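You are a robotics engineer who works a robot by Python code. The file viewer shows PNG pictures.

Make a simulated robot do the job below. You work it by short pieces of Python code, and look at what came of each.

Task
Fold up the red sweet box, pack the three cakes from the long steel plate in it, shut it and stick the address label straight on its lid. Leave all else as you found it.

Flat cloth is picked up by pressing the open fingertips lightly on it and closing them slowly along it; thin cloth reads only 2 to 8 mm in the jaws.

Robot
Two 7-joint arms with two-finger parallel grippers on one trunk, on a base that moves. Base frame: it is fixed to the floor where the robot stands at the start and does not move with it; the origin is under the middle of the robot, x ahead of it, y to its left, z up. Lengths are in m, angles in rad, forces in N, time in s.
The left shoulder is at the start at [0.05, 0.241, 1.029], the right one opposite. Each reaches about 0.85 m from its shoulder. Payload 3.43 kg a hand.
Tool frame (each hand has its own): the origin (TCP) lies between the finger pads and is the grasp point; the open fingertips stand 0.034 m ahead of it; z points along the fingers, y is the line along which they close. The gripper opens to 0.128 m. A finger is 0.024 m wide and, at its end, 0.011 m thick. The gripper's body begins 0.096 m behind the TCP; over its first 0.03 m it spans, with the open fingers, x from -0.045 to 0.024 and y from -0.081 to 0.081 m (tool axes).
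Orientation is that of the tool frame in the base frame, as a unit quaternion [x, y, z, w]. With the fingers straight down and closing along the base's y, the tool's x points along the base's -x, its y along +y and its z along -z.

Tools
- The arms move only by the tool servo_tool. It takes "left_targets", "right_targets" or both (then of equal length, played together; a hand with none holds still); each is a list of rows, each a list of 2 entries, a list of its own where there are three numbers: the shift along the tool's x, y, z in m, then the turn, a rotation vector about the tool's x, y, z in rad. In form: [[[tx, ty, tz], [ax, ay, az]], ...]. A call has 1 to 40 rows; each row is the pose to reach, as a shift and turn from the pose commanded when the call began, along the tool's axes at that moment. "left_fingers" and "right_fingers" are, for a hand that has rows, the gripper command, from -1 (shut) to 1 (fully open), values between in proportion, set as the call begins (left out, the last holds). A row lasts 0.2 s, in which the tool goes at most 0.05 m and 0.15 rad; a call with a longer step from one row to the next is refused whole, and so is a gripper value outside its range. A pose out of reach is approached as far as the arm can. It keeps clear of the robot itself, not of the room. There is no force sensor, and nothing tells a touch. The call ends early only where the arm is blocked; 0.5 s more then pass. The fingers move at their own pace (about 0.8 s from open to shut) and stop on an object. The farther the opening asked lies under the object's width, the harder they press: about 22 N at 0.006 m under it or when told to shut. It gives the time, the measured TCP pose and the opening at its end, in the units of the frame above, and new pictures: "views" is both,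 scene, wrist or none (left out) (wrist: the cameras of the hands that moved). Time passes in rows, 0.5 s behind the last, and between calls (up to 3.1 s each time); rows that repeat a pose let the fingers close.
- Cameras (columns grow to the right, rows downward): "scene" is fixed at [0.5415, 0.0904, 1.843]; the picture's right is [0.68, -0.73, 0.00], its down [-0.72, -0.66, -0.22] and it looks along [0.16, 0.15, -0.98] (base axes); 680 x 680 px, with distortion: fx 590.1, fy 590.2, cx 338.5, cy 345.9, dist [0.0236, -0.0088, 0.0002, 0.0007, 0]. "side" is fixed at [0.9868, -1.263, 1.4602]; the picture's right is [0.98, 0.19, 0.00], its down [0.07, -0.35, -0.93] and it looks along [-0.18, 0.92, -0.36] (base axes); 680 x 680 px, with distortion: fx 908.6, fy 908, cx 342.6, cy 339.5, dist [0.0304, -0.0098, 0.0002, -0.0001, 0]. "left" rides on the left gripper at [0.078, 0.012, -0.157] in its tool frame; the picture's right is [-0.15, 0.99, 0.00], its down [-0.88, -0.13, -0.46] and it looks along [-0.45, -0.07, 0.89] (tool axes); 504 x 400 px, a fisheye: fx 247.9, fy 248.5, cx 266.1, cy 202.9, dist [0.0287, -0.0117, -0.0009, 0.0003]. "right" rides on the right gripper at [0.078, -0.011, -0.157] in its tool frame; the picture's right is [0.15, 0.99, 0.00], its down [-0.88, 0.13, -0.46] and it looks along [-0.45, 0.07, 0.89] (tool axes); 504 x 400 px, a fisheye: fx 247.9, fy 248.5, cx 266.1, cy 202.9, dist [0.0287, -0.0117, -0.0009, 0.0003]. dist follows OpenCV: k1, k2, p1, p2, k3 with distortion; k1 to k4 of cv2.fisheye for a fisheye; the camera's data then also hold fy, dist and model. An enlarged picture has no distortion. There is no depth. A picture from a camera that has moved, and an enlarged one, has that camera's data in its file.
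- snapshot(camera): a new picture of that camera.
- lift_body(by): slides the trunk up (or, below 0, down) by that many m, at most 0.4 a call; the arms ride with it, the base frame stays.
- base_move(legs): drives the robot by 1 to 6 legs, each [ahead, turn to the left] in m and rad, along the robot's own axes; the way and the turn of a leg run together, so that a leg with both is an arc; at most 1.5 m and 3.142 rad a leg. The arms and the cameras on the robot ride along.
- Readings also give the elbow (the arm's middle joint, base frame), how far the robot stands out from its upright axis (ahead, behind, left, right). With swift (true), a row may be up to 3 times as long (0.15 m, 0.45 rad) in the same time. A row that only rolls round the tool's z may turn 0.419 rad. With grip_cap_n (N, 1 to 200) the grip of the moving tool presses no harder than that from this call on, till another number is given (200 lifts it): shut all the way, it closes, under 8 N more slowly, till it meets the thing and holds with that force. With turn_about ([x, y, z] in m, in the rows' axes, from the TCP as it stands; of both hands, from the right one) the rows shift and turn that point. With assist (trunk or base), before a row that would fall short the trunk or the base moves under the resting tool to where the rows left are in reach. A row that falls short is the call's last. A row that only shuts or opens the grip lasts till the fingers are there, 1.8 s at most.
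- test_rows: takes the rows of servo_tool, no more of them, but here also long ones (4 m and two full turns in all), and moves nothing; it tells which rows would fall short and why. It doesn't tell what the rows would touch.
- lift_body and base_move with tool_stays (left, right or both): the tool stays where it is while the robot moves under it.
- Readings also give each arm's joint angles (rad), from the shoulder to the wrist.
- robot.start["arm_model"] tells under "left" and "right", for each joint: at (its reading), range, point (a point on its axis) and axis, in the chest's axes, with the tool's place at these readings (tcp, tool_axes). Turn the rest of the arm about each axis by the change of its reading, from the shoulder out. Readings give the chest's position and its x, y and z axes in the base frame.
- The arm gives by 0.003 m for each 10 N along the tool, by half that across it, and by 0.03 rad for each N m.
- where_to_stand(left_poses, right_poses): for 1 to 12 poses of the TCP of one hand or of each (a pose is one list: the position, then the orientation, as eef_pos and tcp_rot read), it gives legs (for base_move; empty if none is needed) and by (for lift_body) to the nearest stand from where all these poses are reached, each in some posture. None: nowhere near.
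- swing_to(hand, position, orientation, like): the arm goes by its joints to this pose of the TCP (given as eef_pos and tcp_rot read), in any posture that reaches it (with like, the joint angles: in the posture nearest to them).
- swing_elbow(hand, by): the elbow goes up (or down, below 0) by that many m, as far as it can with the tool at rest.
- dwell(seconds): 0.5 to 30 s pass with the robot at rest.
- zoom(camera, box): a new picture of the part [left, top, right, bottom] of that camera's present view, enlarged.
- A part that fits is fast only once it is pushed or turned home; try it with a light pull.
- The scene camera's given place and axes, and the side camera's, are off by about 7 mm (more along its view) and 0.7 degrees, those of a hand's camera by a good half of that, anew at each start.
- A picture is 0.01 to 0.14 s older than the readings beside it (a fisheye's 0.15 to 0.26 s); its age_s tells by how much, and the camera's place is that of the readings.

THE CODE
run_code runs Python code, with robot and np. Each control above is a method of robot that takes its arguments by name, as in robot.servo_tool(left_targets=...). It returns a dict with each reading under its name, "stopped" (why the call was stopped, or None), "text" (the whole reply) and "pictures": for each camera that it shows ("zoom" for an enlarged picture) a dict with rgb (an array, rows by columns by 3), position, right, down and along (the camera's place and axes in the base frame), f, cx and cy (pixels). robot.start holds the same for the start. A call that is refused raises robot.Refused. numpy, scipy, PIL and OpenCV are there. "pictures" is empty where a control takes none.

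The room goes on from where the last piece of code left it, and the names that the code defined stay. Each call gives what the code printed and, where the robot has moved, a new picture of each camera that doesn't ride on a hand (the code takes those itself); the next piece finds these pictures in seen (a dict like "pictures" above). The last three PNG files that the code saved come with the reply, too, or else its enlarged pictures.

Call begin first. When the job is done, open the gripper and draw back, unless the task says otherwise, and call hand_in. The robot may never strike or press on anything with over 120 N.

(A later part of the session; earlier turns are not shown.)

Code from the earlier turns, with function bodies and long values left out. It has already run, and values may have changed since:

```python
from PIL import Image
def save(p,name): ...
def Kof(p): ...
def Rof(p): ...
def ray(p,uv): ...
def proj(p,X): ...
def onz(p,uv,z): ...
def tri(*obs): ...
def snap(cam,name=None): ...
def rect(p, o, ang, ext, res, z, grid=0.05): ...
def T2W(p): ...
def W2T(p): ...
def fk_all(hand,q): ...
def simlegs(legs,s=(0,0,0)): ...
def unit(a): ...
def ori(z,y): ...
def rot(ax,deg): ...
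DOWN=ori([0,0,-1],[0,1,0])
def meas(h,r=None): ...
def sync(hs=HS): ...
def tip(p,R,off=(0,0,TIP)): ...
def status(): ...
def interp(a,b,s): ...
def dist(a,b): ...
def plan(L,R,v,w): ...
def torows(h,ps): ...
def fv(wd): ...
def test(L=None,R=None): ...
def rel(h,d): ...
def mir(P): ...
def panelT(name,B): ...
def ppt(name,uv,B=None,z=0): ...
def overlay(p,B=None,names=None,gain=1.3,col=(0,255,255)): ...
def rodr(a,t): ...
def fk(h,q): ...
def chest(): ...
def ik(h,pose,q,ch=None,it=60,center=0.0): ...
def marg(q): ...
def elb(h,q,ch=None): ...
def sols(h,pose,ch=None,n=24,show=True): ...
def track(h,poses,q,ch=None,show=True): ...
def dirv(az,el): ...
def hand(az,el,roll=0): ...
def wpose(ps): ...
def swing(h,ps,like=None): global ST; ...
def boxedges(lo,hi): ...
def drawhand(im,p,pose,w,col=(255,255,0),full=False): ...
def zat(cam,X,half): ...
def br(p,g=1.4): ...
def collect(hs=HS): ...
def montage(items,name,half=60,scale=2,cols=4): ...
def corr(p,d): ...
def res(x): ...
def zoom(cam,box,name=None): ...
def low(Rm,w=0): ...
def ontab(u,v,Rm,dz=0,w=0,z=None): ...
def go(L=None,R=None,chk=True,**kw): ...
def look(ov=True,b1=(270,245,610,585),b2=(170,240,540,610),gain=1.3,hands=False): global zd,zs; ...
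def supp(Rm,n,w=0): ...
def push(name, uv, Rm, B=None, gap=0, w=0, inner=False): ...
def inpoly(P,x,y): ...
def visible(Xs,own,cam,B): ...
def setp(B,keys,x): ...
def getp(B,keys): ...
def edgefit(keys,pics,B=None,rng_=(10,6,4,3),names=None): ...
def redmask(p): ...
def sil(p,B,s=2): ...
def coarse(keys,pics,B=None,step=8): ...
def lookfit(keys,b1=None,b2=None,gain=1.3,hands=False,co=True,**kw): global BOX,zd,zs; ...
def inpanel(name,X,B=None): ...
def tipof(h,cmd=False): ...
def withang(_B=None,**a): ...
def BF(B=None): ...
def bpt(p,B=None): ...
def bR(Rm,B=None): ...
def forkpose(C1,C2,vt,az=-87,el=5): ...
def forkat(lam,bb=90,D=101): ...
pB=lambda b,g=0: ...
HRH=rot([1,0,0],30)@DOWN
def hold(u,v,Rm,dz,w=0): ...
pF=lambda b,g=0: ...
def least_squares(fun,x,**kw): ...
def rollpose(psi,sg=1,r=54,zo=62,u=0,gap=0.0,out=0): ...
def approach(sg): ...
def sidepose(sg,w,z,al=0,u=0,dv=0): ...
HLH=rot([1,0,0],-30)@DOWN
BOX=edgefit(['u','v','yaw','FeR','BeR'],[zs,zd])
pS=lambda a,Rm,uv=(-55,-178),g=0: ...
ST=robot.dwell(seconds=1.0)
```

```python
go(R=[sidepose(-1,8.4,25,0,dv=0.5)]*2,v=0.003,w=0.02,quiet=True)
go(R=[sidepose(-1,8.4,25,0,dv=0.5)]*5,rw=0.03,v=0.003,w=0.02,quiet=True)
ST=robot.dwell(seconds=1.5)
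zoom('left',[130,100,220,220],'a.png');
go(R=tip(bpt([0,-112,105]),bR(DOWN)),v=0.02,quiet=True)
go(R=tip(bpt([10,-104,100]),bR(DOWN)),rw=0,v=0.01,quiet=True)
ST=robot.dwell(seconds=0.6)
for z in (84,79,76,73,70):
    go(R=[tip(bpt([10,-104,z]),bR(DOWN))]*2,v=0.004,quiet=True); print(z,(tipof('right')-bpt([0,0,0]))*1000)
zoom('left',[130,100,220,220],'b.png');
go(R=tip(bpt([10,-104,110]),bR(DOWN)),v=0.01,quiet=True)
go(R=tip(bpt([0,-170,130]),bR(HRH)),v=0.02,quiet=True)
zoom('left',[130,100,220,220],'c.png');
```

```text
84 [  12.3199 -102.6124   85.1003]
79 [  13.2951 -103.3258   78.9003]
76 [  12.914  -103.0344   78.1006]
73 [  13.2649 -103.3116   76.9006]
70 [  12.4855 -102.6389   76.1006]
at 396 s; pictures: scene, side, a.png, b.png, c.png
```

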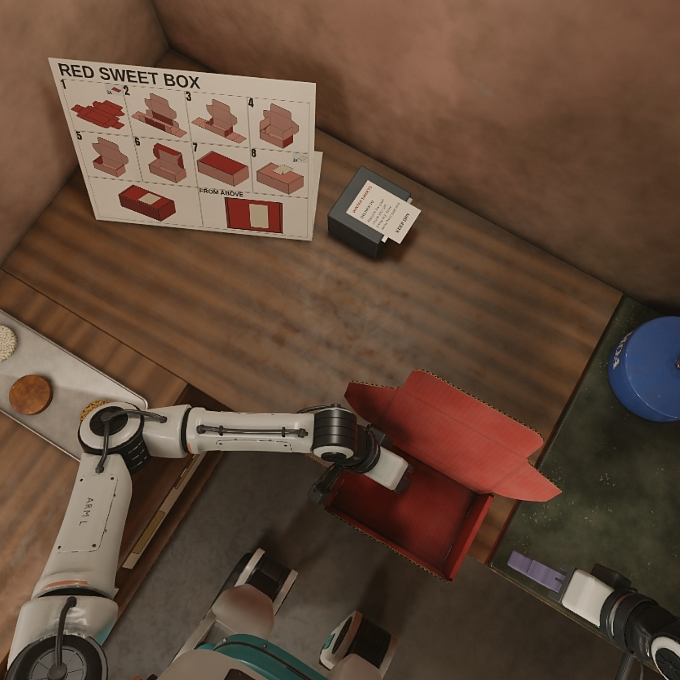

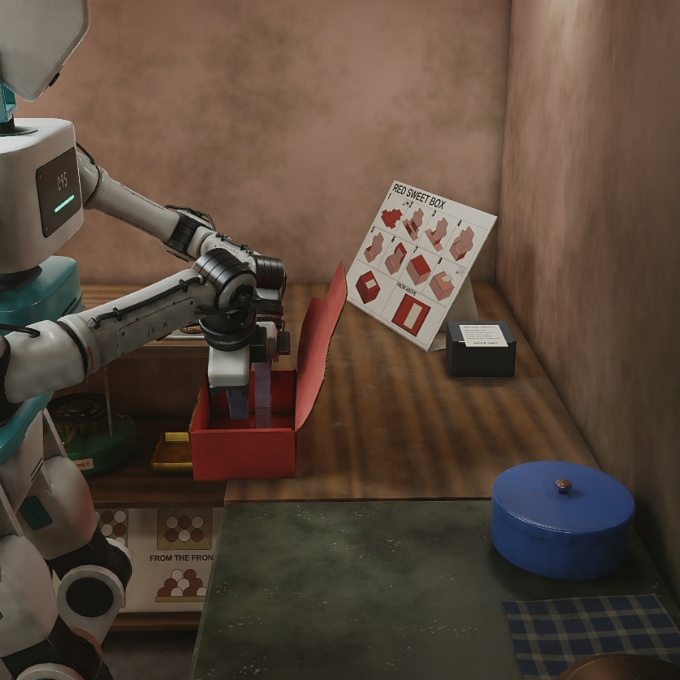

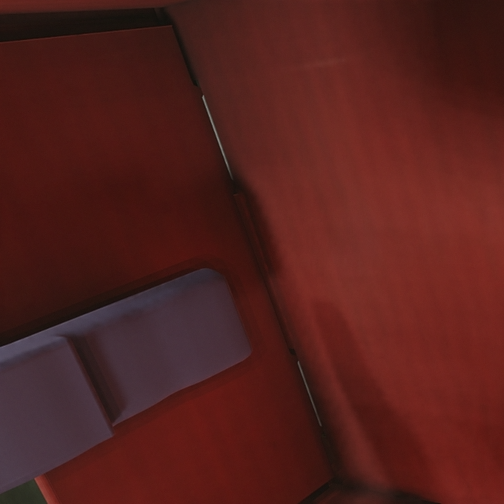

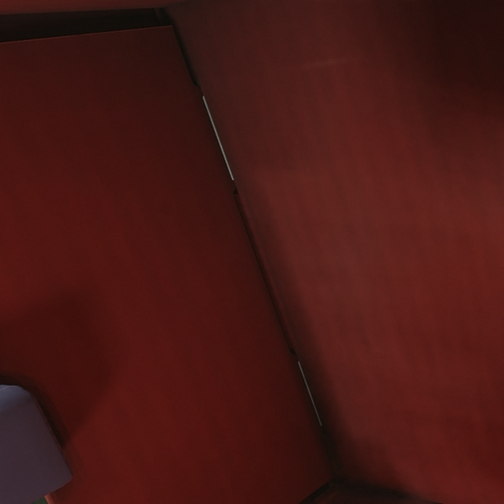

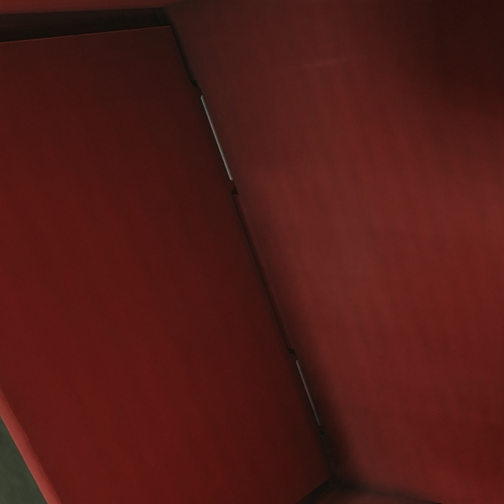

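```python
p=zoom('left',[148,105,188,145]); Image.fromarray(br(p,2.2)).save('a.png')
p=zoom('left',[165,172,205,212]); Image.fromarray(br(p,2.2)).save('b.png')
p=zoom('scene',[405,475,520,590]); Image.fromarray(br(p,1.6)).save('c.png')
```

```text
at 396 s; pictures: a.png, b.png, c.png
```

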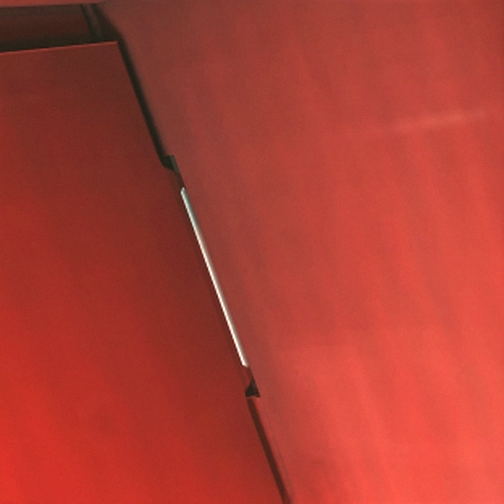

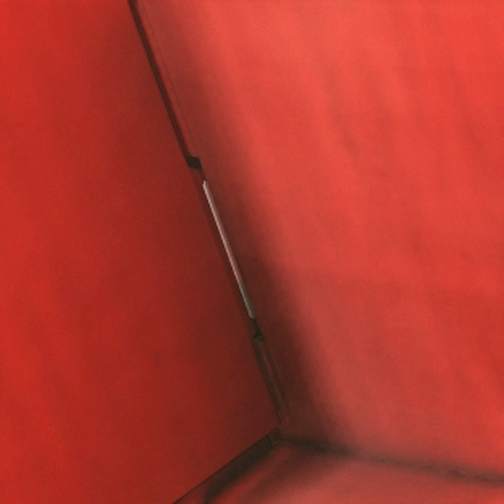

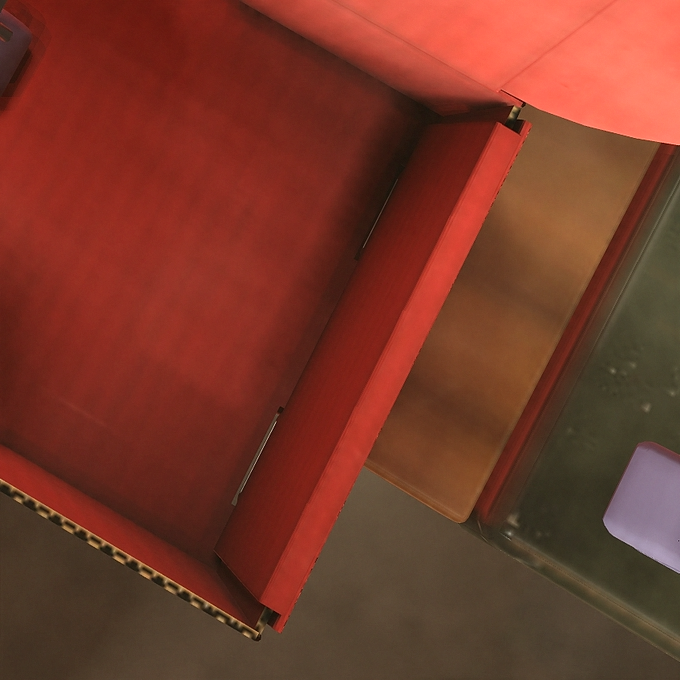

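```python
BOX['a'].update(SR=89.5,PR=90,IR=90,FeR=90,BeR=90,tuck=0,DR=0)
B1=(300,330,600,630);B2=(130,210,430,510)
lookfit(['u','v','yaw','B','lid','tuck','DR','DL'],co=False)
pc=zoom('scene',[0,310,170,480],'c.png')
def panelpose(name,uv,zdir,ydir,B=None):
    Rp,t=panelT(name,B or BOX); return tip(ppt(name,uv,B,z=-1.4),Rp@ori(zdir,ydir))
l0=BOX['a']['lid']
for ys in (1,-1):
    pT=lambda a,l=l0,vv=-68: panelpose('tuck',(337,vv),[0,1,0],[0,0,ys],withang(tuck=a,lid=l))
    print(ys,pT(0)[0],pT(0)[1][:,0]); test(R=[tip(bpt([60,-200,200]),bR(hand(90,25))),pT(0,vv=-125),pT(0),pT(40),pT(80),pT(115)])
```

```text
fit {'u': -106.1, 'v': 8.7, 'yaw': 1.4, 'B': 87.4, 'lid': -18.3, 'tuck': 0.4, 'DR': -1.1, 'DL': 10.5} n [416, 491] med 0.55
1 [ 0.0402 -0.0897  1.0327] [-0.3573 -0.0088 -0.9339]
every row is in reach
-1 [ 0.0402 -0.0897  1.0327] [0.3573 0.0088 0.9339]
every row is in reach
at 396 s; pictures: scene, side, a.png, b.png, c.png
```

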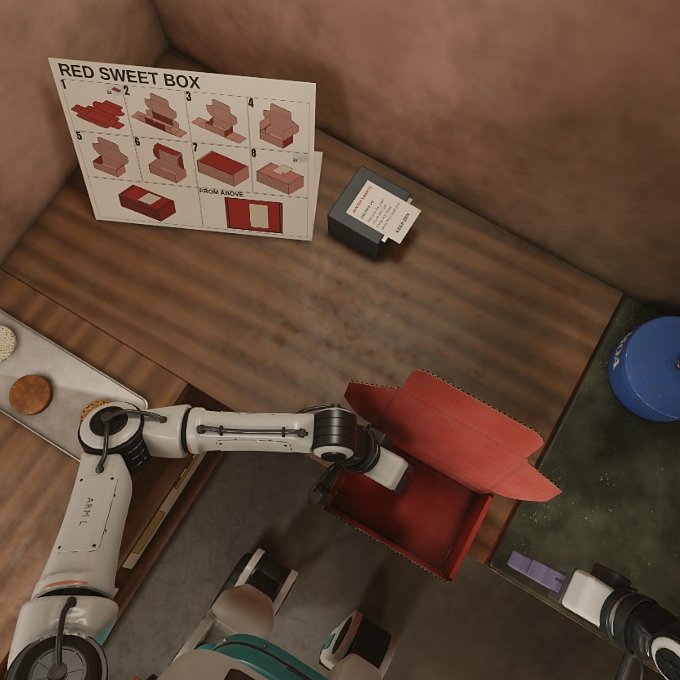

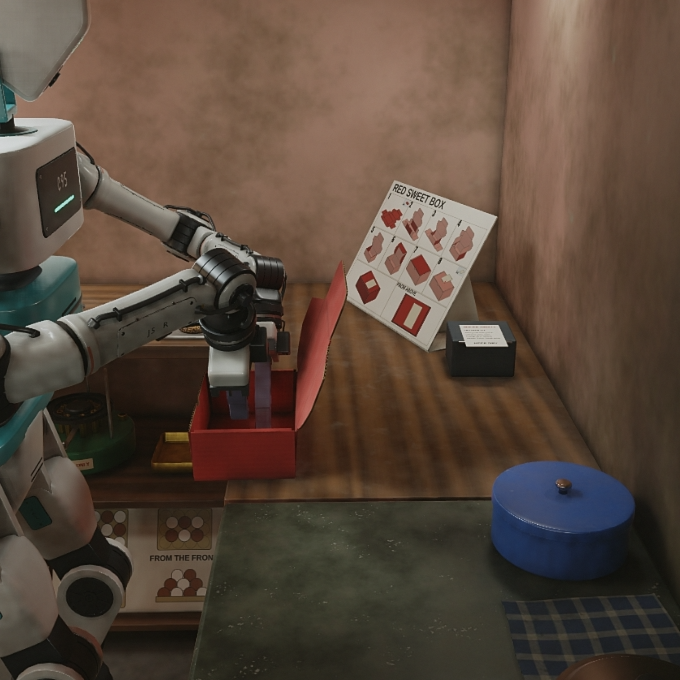

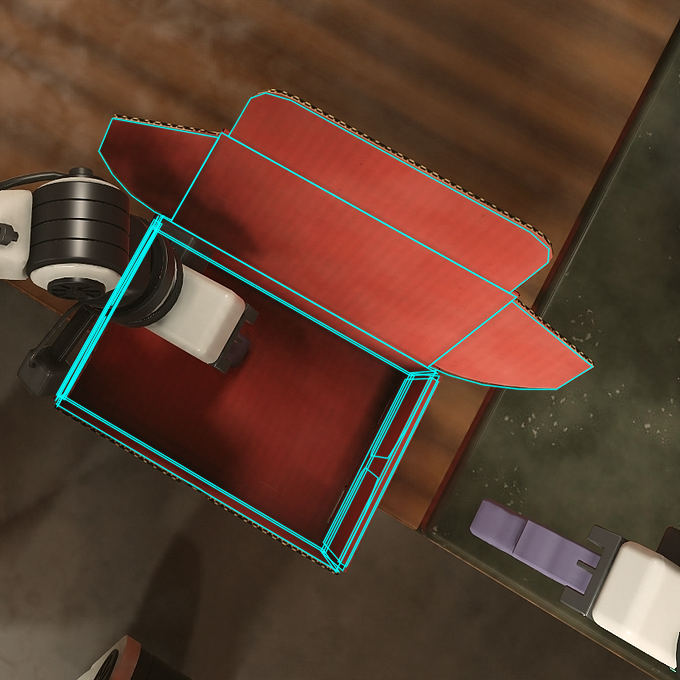

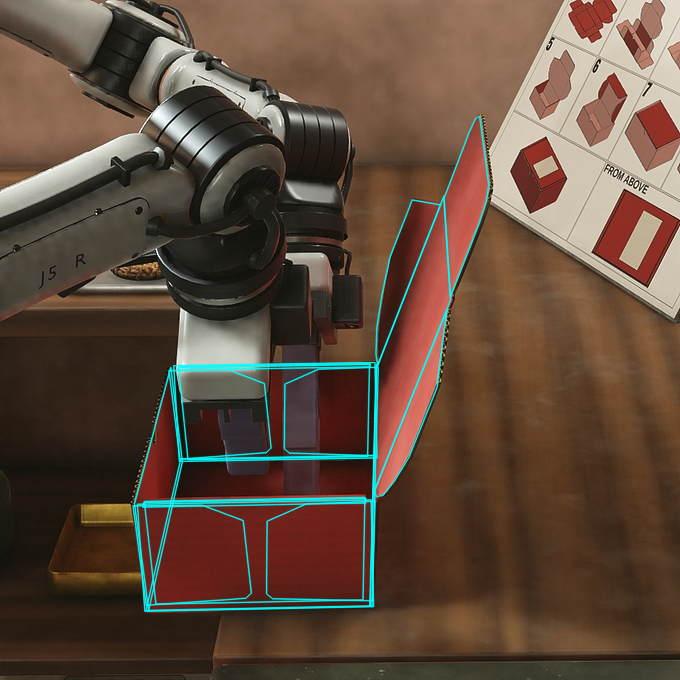

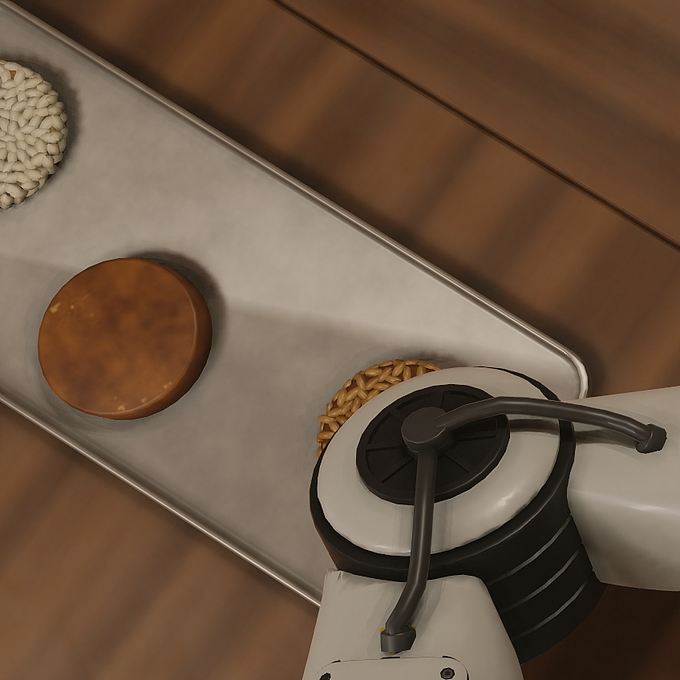

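```python
pT=lambda a,l=l0,vv=-66: panelpose('tuck',(337,vv),[0,1,0],[0,0,1],withang(tuck=a,lid=l))
go(R=[tip(bpt([60,-215,200]),bR(hand(90,25))),tip(bpt([125,-200,255]),bR(hand(90,8))),pT(0,vv=-125)],rw=0.035,v=0.025,quiet=True)
go(R=pT(0),v=0.012)
lookfit([],hands=True)
snap('right','c.png');
```

```text
left tip [-84.8  22.8 787.5] err [-0.4 -3.4  4.6] rerr [-0.5 -0.5 -0.2] w 0.0001 q [ 0.88  0.57 -1.22  1.74  1.27 -1.14  1.01]
right tip [  37.3  -52.4 1033. ] err [-2.   1.3  0.4] rerr [-0.2  0.  -0.1] w 0.0349 q [ 0.86  0.6  -0.72  1.12  2.44 -1.34 -1.14]
chest [-0.5107  0.0191  1.1899] t 402.6
at 403 s; pictures: scene, side, a.png, b.png, c.png
```

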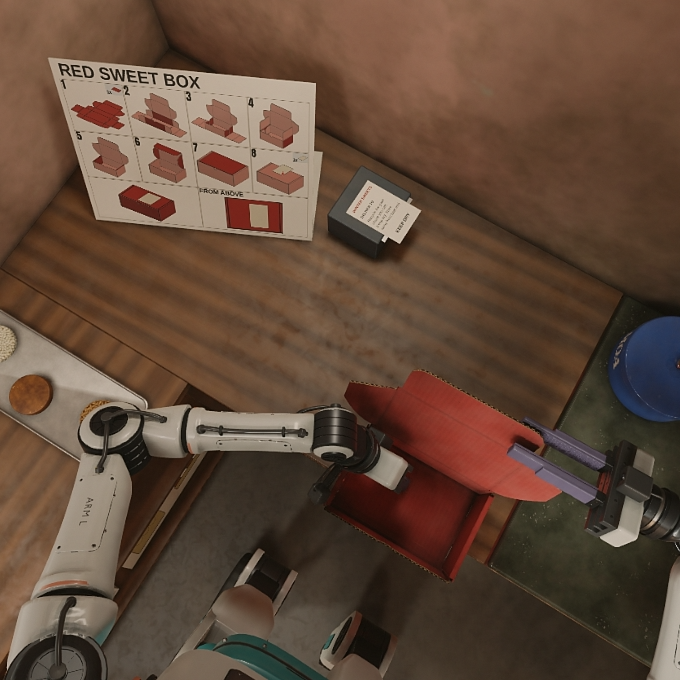

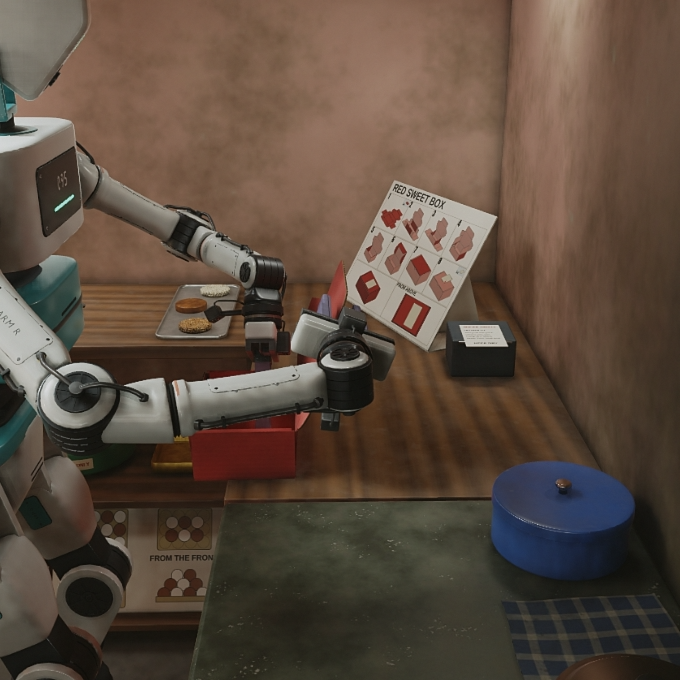

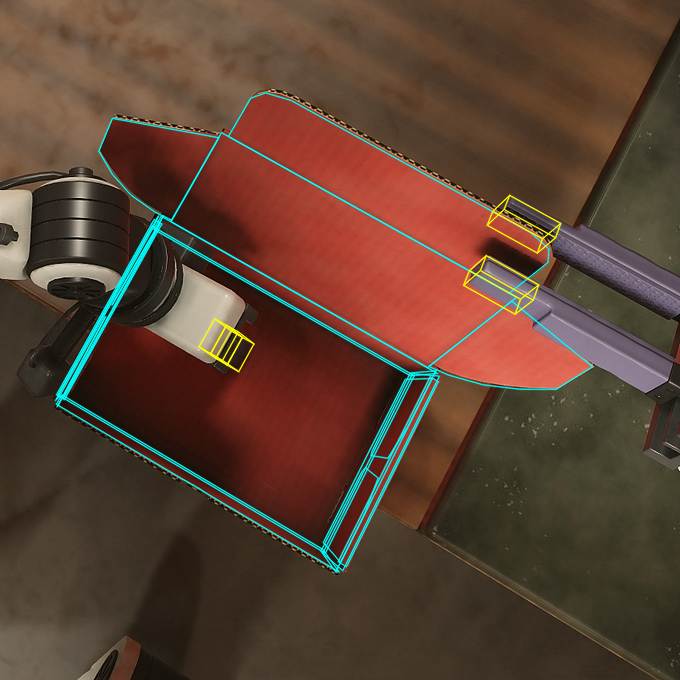

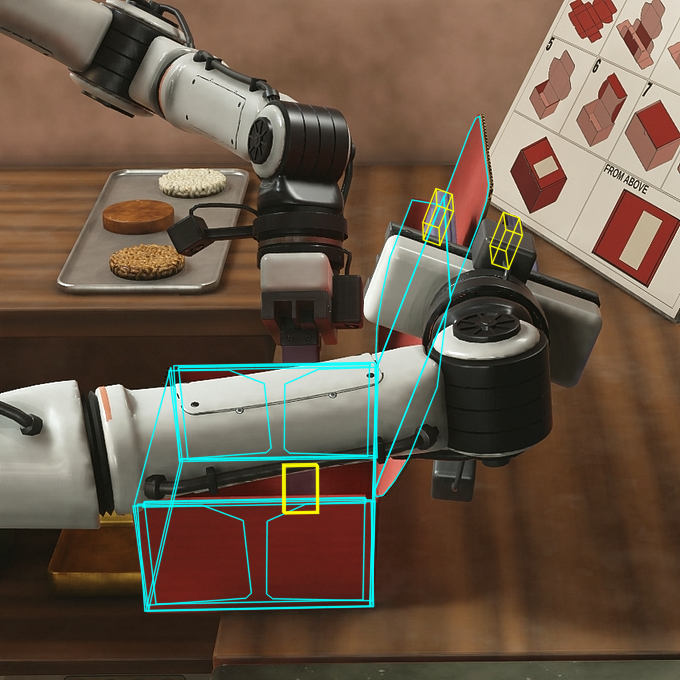

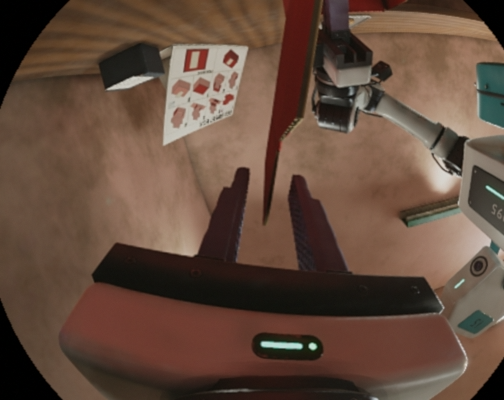

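```python
go(R=[pT(0)]*3,rw=0.004,quiet=True); ST=robot.dwell(seconds=1); print(ST['right_grip_width'])
go(R=[pT(a,l0-min(a,60)/12) for a in (10,20,30,40,50,60)],v=0.008,w=0.08)
go(R=[pT(a,l0-5) for a in (70,80,90,100,108,114)],v=0.008,w=0.08)
BOX['a'].update(tuck=108,lid=l0-5)
lookfit(['lid','tuck'],hands=True,co=False)
snap('right','c.png');
```

```text
0.0039
left tip [-84.6  23.  787.5] err [-0.2 -3.3  4.6] rerr [-0.5 -0.5 -0.2] w 0.0001 q [ 0.88  0.57 -1.22  1.75  1.27 -1.14  1.01]
right tip [  12.1  -53.5 1024. ] err [-0.2  0.9  0.8] rerr [-0.1  0.3 -0. ] w 0.0094 q [ 0.71  0.58 -0.54  1.26  2.31 -1.35 -2.02]
chest [-0.5107  0.0191  1.1896] t 407.7
left tip [-84.5  23.  787.5] err [-0.1 -3.3  4.6] rerr [-0.5 -0.5 -0.3] w 0.0001 q [ 0.88  0.57 -1.22  1.75  1.27 -1.14  1.01]
right tip [ -4.9 -53.  995.4] err [1.3 1.8 5.5] rerr [ 0.3 -0.5 -0. ] w 0.0052 q [ 0.58  0.51 -0.37  1.29  2.17 -1.42 -2.97]
chest [-0.511   0.019   1.1894] t 411.5
fit {'lid': -20.5, 'tuck': 103.6} n [334, 164] med 0.7
at 411 s; pictures: scene, side, a.png, b.png, c.png
```

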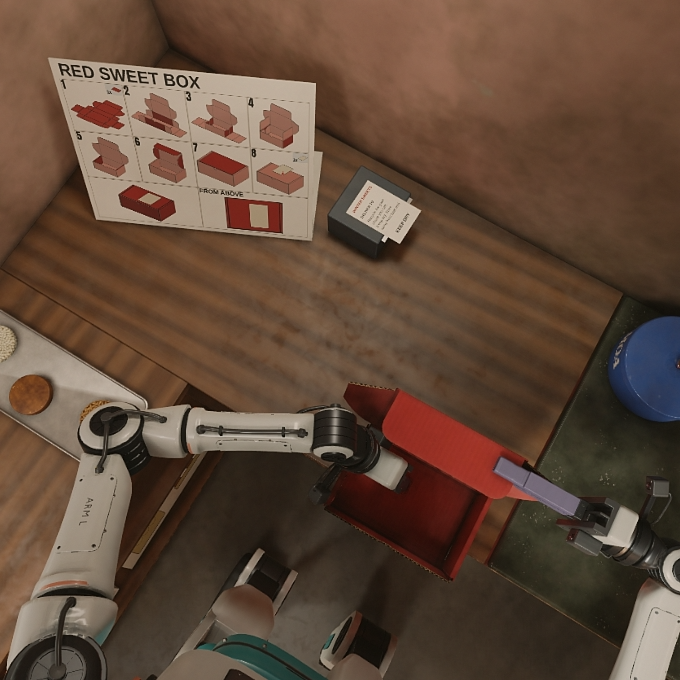

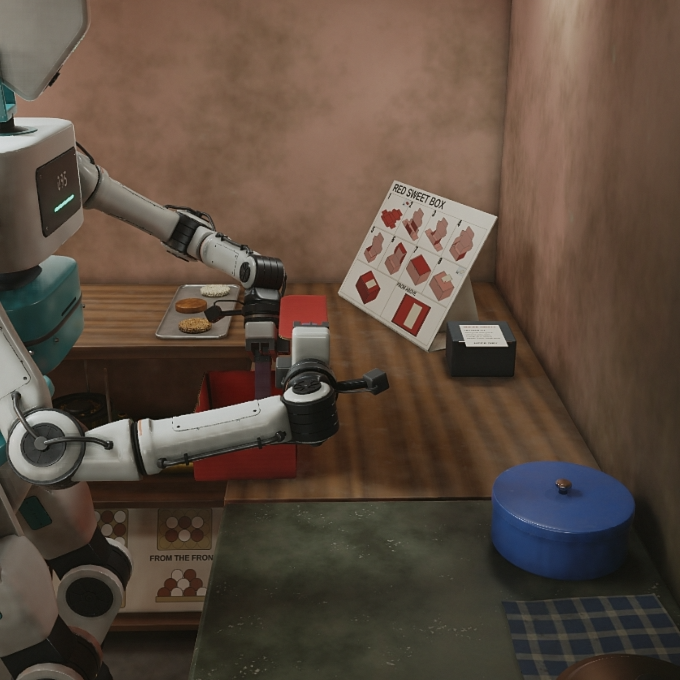

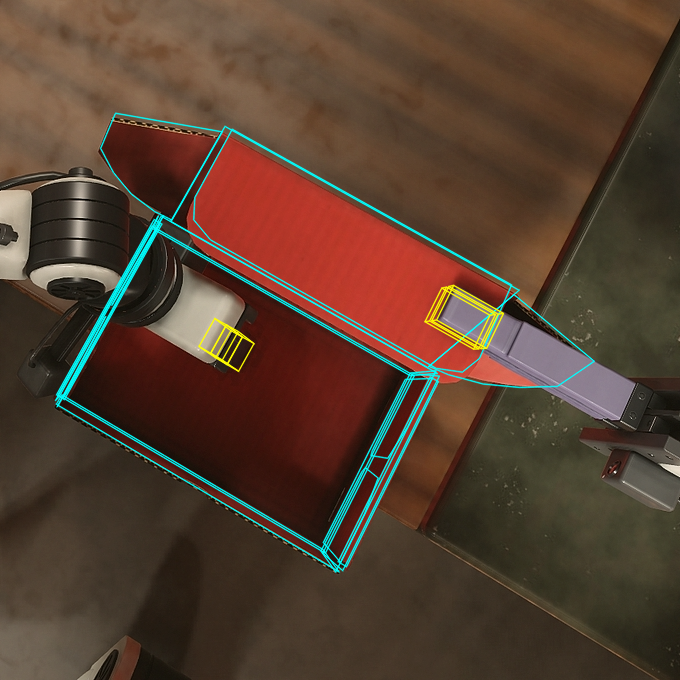

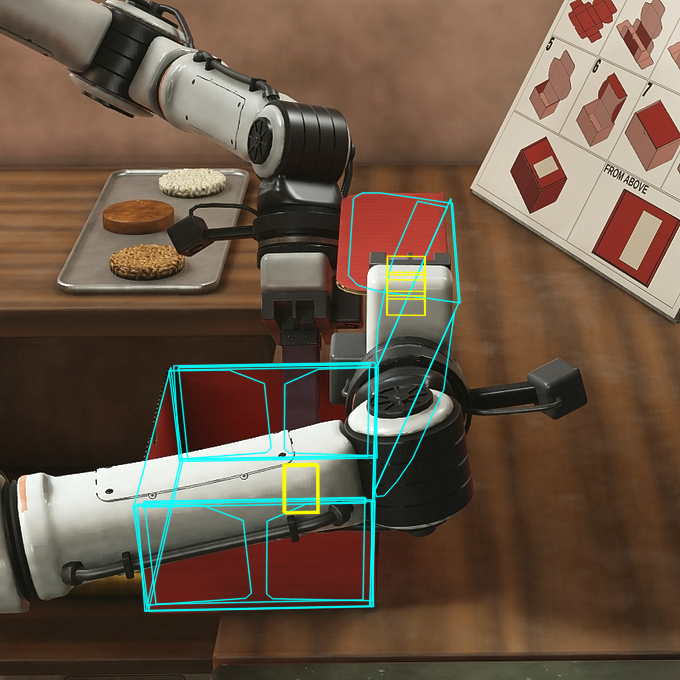

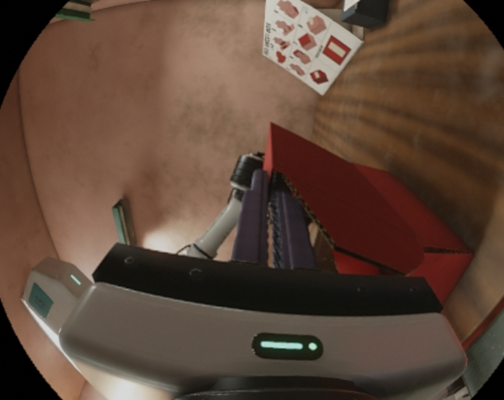

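```python
up=lambda ps,d=0.004:(ps[0]+np.array([0,0,d]),ps[1])
go(R=[up(pT(a,l0-2)) for a in (110,100,90,80,72)],v=0.008,w=0.08)
go(R=[up(pT(70,l0-1),0.003)]*3,rw=0.03,quiet=True); ST=robot.dwell(seconds=0.7)
go(R=up(pT(70,l0-1,vv=-190),0.003),v=0.015,quiet=True)
go(R=[tip(bpt([90,-230,200]),bR(hand(90,10,-30))),tip(bpt([20,-240,150]),bR(hand(88,25)))],v=0.025,quiet=True)
BOX['a'].update(tuck=68,lid=l0)
lookfit(['u','v','yaw','B','lid','tuck','DR','DL'],hands=True)
```

```text
left tip [-83.8  23.9 788.1] err [ 0.6 -2.3  5.3] rerr [-0.7 -0.7 -0.1] w 0.0001 q [ 0.88  0.58 -1.22  1.75  1.26 -1.13  1.01]
right tip [  -2.4  -52.9 1021.7] err [ 0.3  1.8 -1.4] rerr [-0.5  0.3  0. ] w 0.0058 q [ 0.64  0.58 -0.48  1.34  2.27 -1.35 -2.25]
chest [-0.5104  0.0192  1.1901] t 414.7
coarse {'u': -104.1, 'v': 8.7, 'yaw': 1.9, 'B': 87.4, 'lid': -18.3, 'tuck': 61.0, 'DR': 4.9, 'DL': 12.5} 8793
fit {'u': -105.0, 'v': 8.5, 'yaw': 2.0, 'B': 88.4, 'lid': -20.7, 'tuck': 63.3, 'DR': -0.2, 'DL': 12.4} n [444, 396] med 0.44
at 421 s; pictures: scene, side, a.png, b.png
```

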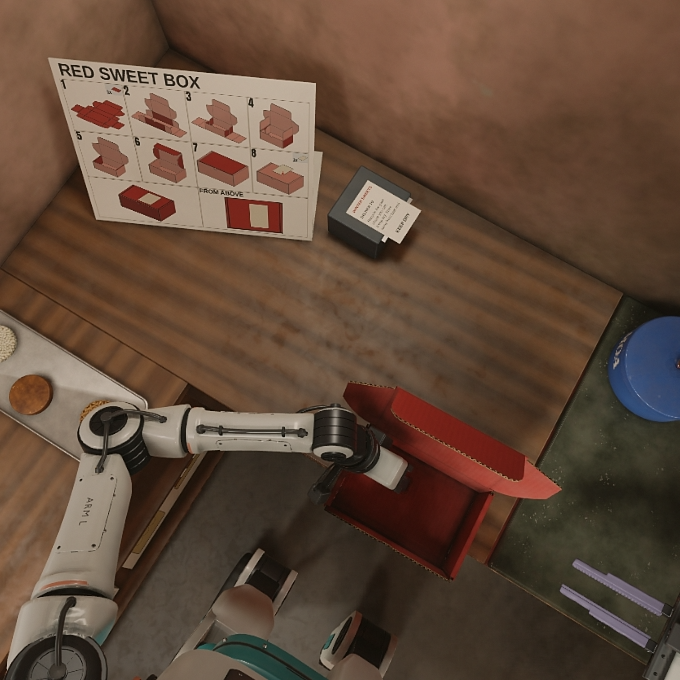

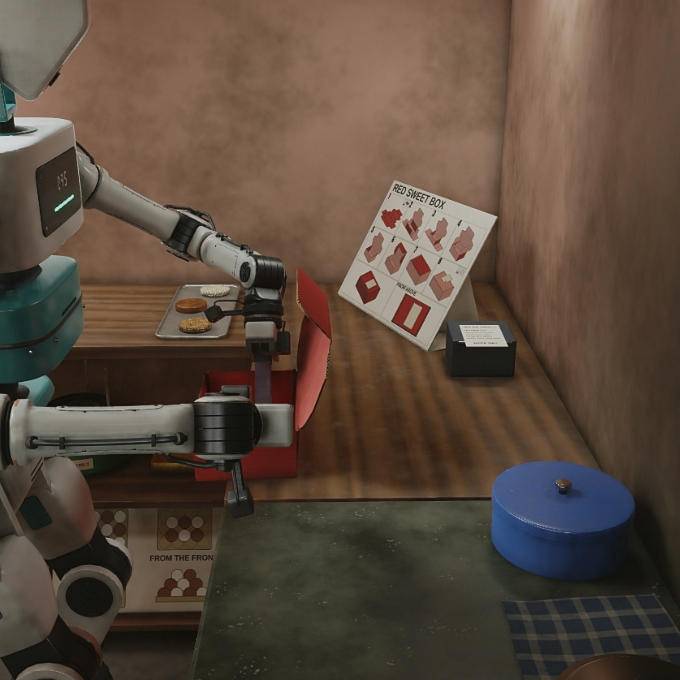

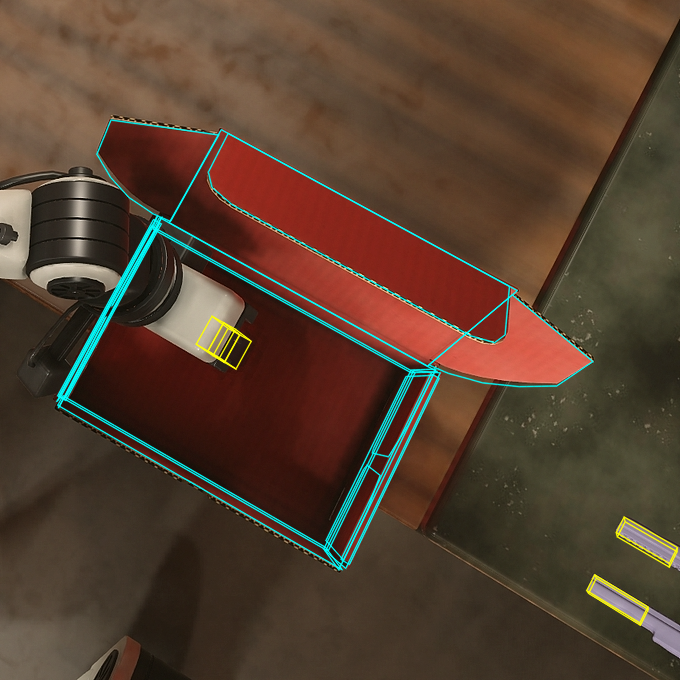

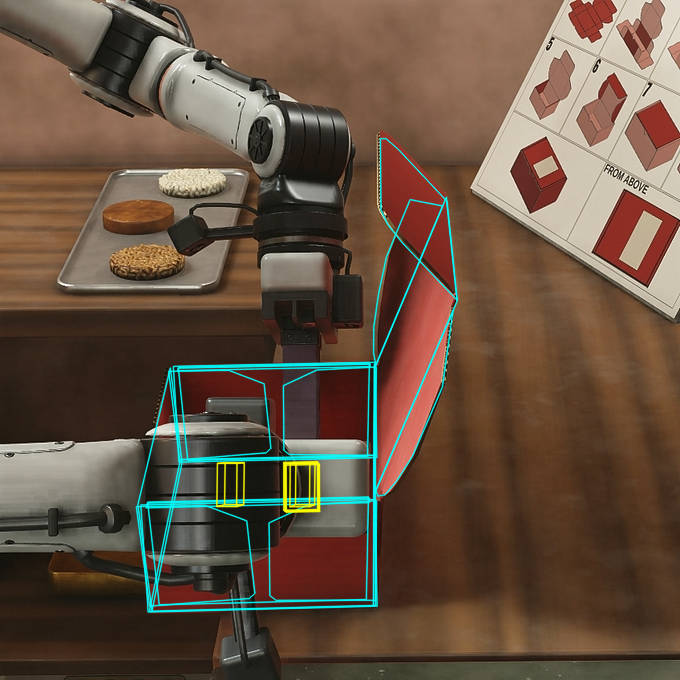

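```python
HD=bR(hand(88,14))
l0=BOX['a']['lid']
def pD(a,g=0,sg=-1,Rm=None):
    nm='DR' if sg<0 else 'DL'
    dl=6*np.cos(np.radians(a))*min(1,a/25) if g==0 else 0
    return push(nm,(222,sg*160),HD if Rm is None else Rm,withang(**{nm:a},lid=l0+dl),gap=g)
st=pD(0,0.012)
go(R=[tip(bpt([125,-225,140]),HD),st],rw=0,v=0.025,quiet=True)
go(R=[pD(a) for a in range(0,121,10)]+[pD(128)],v=0.008)
BOX['a'].update(DR=125)
zs=zoom('scene',B1); zd=zoom('side',B2); BOX=edgefit(['u','v','yaw','lid','DR'],[zs,zd]); Image.fromarray(overlay(zs)).save('c.png')
go(R=[pD(a) for a in (115,100,90,80,72)]+[pD(70,0.02)],v=0.012,quiet=True)
BOX['a'].update(DR=85,lid=l0)
lookfit(['u','v','yaw','B','lid','tuck','DR'],co=False)
```

```text
left tip [-84.3  25.7 787.4] err [ 0.1 -0.6  4.5] rerr [-0.2 -0.5 -0.1] w 0.0001 q [ 0.88  0.58 -1.22  1.75  1.26 -1.14  1.01]
right tip [-37.6 -67.5 946. ] err [ 0.7 -2.   2.2] rerr [-0.2 -0.   0.1] w 0.0 q [ 0.58  0.78 -0.64  1.51  2.21 -1.2  -1.41]
chest [-0.5122  0.0202  1.1894] t 428.4
fit {'u': -105.2, 'v': 8.6, 'yaw': 2.1, 'lid': -15.4, 'DR': 136.9} n [393, 267] med 0.42
fit {'u': -105.1, 'v': 8.8, 'yaw': 2.3, 'B': 87.3, 'lid': -15.7, 'tuck': 63.6, 'DR': 91.9} n [284, 175] med 0.38
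at 430 s; pictures: scene, side, c.png, a.png, b.png
```

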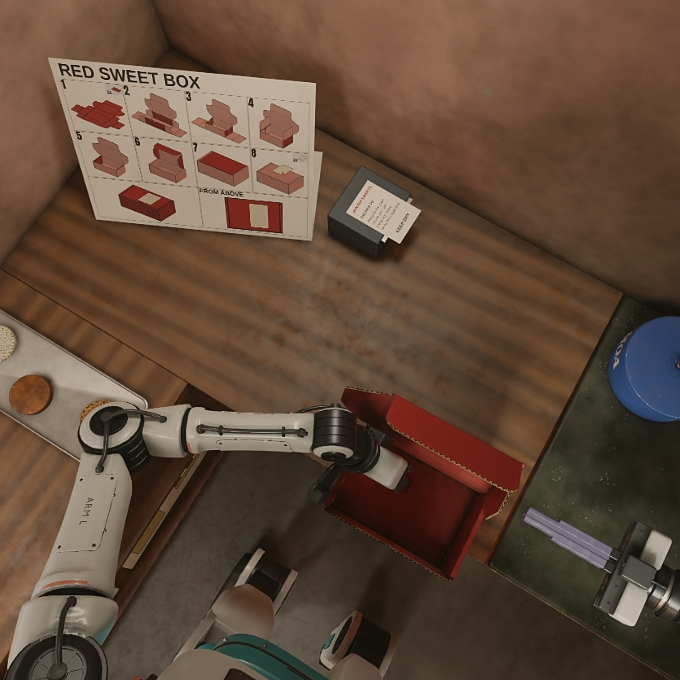

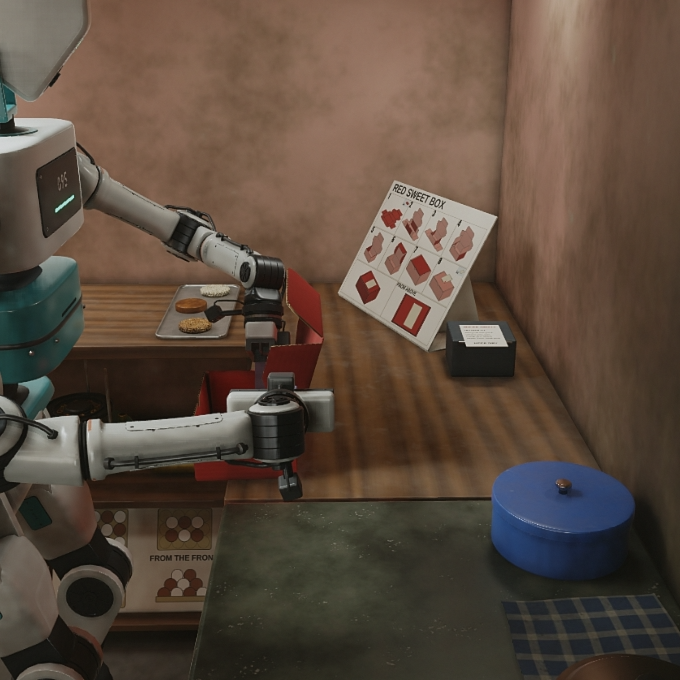

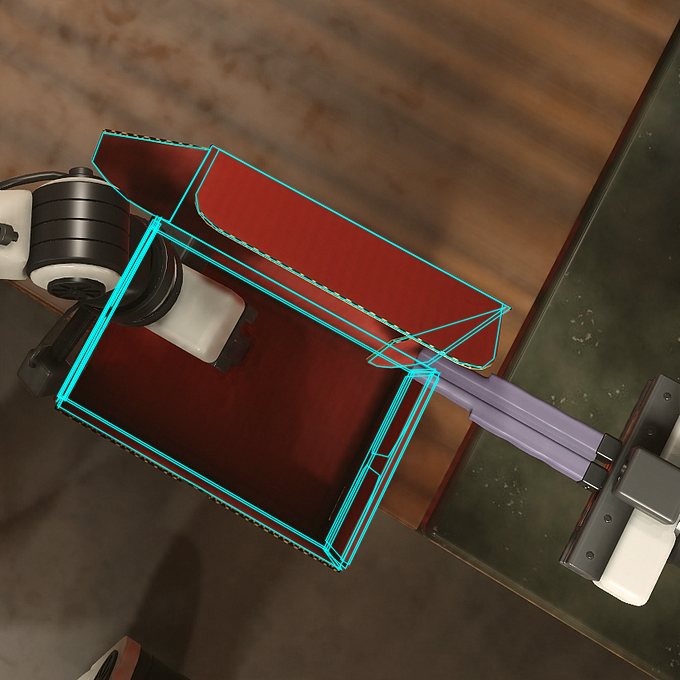

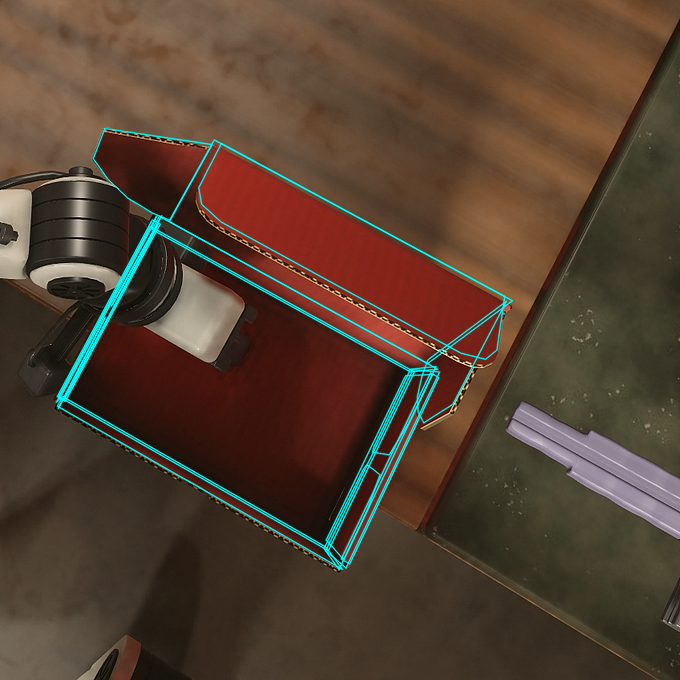

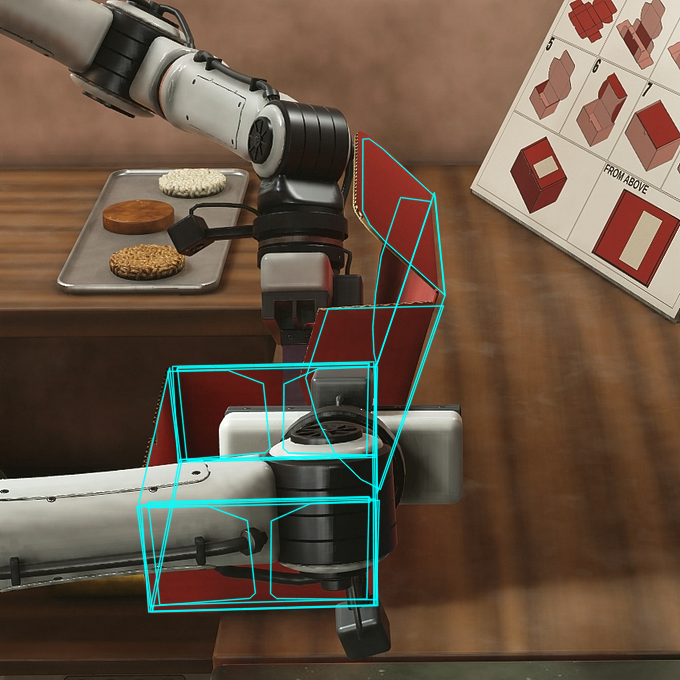

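```python
go(L=rel('left',[0,0,0.011]),v=0.004,quiet=True)
go(L=[tip(bpt([5,35,50]),bR(HLH)),tip(bpt([-10,150,125]),bR(HLH)),tip(bpt([0,225,140]),bR(hand(-88,25)))],v=0.025,quiet=True)
HRH2=rot([0,1,0],-14)@HRH
print(HRH2[:,2])
go(R=[tip(bpt([-30,-190,140]),bR(hand(88,35))),tip(bpt([-25,-70,120]),bR(HRH2)),hold(2,-15,HRH2,0.03),hold(2,-15,HRH2,0.008)],v=0.025,quiet=True)
go(R=hold(2,-15,HRH2,-0.0075),v=0.004)
B1=(270,320,570,620)
lookfit(['u','v','yaw','B','lid','tuck','DR','DL'],co=False)
```

```text
[ 0.2095  0.5    -0.8403]
left tip [-116.6  233.   922. ] err [-2.4 -0.5 -1.3] rerr [-0.  -0.1 -0.3] w 0.0001 q [ 0.44  1.33 -0.76  1.75  2.5  -1.09 -1.64]
right tip [-100.6   -5.2  789.2] err [2.  1.  6.3] rerr [-0.1 -0.3  0.1] w 0.0 q [ 0.64  0.68 -1.08  2.01  0.95 -1.12  0.98]
chest [-0.5104  0.0185  1.1883] t 442.0
fit {'u': -105.2, 'v': 9.0, 'yaw': 2.0, 'B': 87.7, 'lid': -14.4, 'tuck': 61.6, 'DR': 93.6, 'DL': 13.3} n [430, 359] med 0.42
at 442 s; pictures: scene, side, a.png, b.png
```

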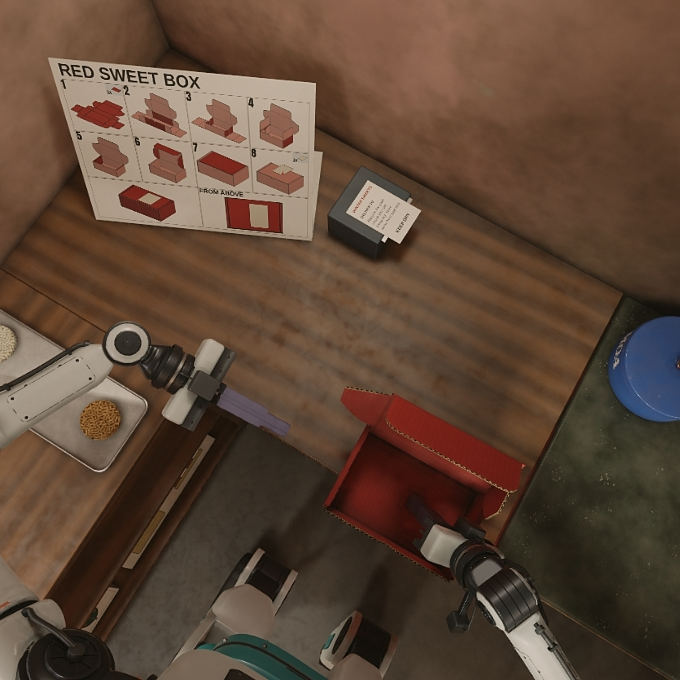

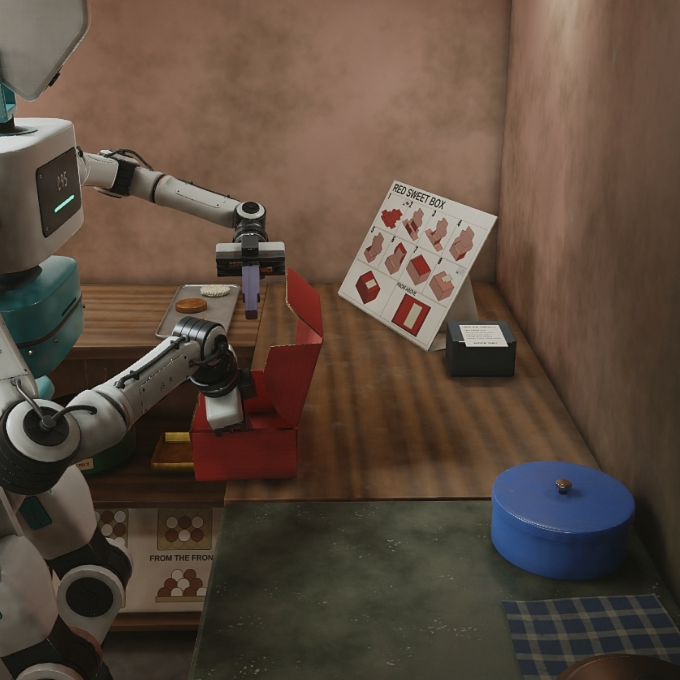

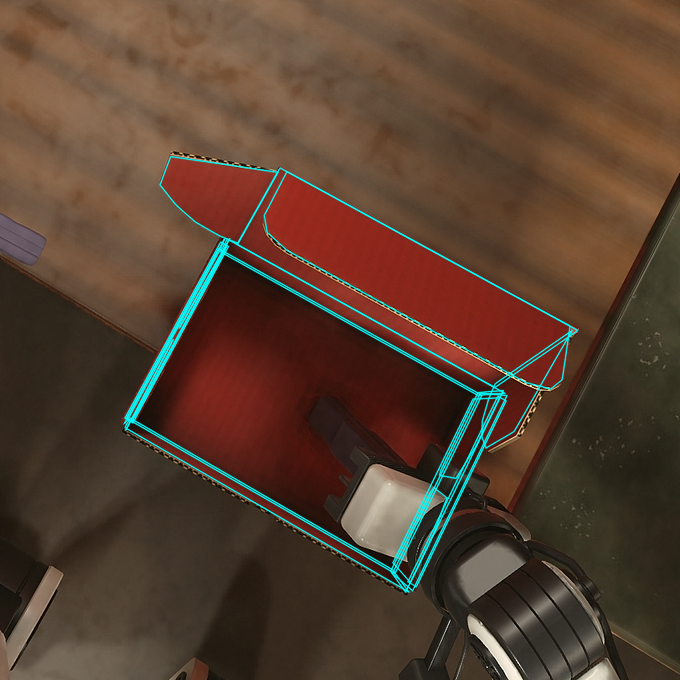

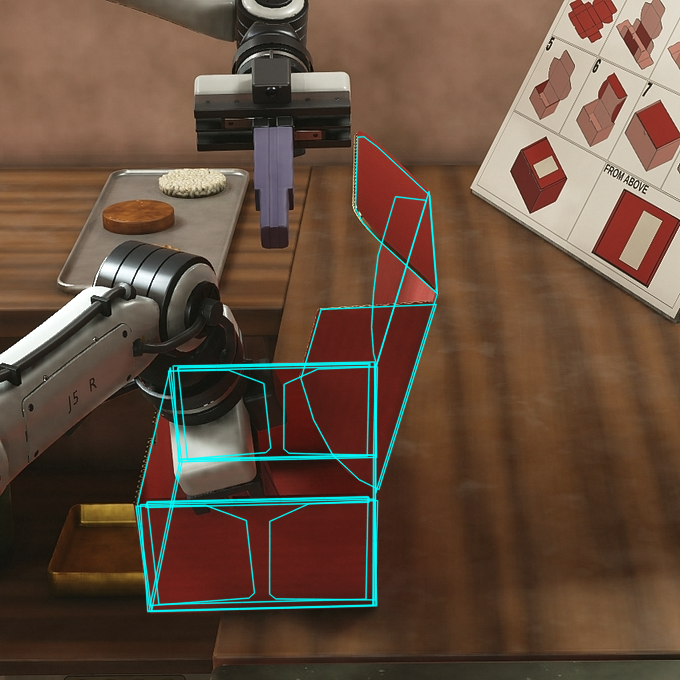

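```python
HD=bR(hand(-88,14)); l0=BOX['a']['lid']
def pD(a,g=0):
    dl=(3*max(0,np.cos(np.radians(a))) if g==0 else 0)
    return push('DL',(222,160),HD,withang(DL=a,lid=l0+dl),gap=g)
go(L=[tip(bpt([115,225,140]),HD),pD(12,0.014)],v=0.025,quiet=True)
go(L=[pD(a) for a in range(10,131,10)]+[pD(132)],v=0.008)
BOX['a'].update(DL=131)
zs=zoom('scene',B1); zd=zoom('side',B2); BOX=edgefit(['u','v','yaw','lid','DL'],[zs,zd]); Image.fromarray(overlay(zs)).save('c.png')
go(L=[pD(a) for a in (115,100,90,80,72)]+[pD(70,0.03)],v=0.012,quiet=True)
BOX['a'].update(DL=88,lid=l0)
lookfit(['u','v','yaw','B','lid','tuck','DL','DR'],co=False)
```

```text
left tip [-56.7  84.3 939.2] err [-2.3  0.5 -0.9] rerr [ 0.  -0.3 -0. ] w 0.0001 q [ 0.61  0.9  -0.84  1.68  2.32 -0.94 -1.44]
right tip [-100.4   -5.6  788.3] err [2.2 0.6 5.4] rerr [-0.  -0.4 -0. ] w 0.0 q [ 0.64  0.68 -1.08  2.01  0.94 -1.12  0.98]
chest [-0.51    0.0193  1.1881] t 449.9
fit {'u': -104.4, 'v': 9.3, 'yaw': 1.7, 'lid': -10.3, 'DL': 133.9} n [389, 339] med 0.43
fit {'u': -104.4, 'v': 9.1, 'yaw': 1.7, 'B': 87.8, 'lid': -14.1, 'tuck': 61.7, 'DL': 85.7, 'DR': 93.3} n [447, 331] med 0.45
at 452 s; pictures: scene, side, c.png, a.png, b.png
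```

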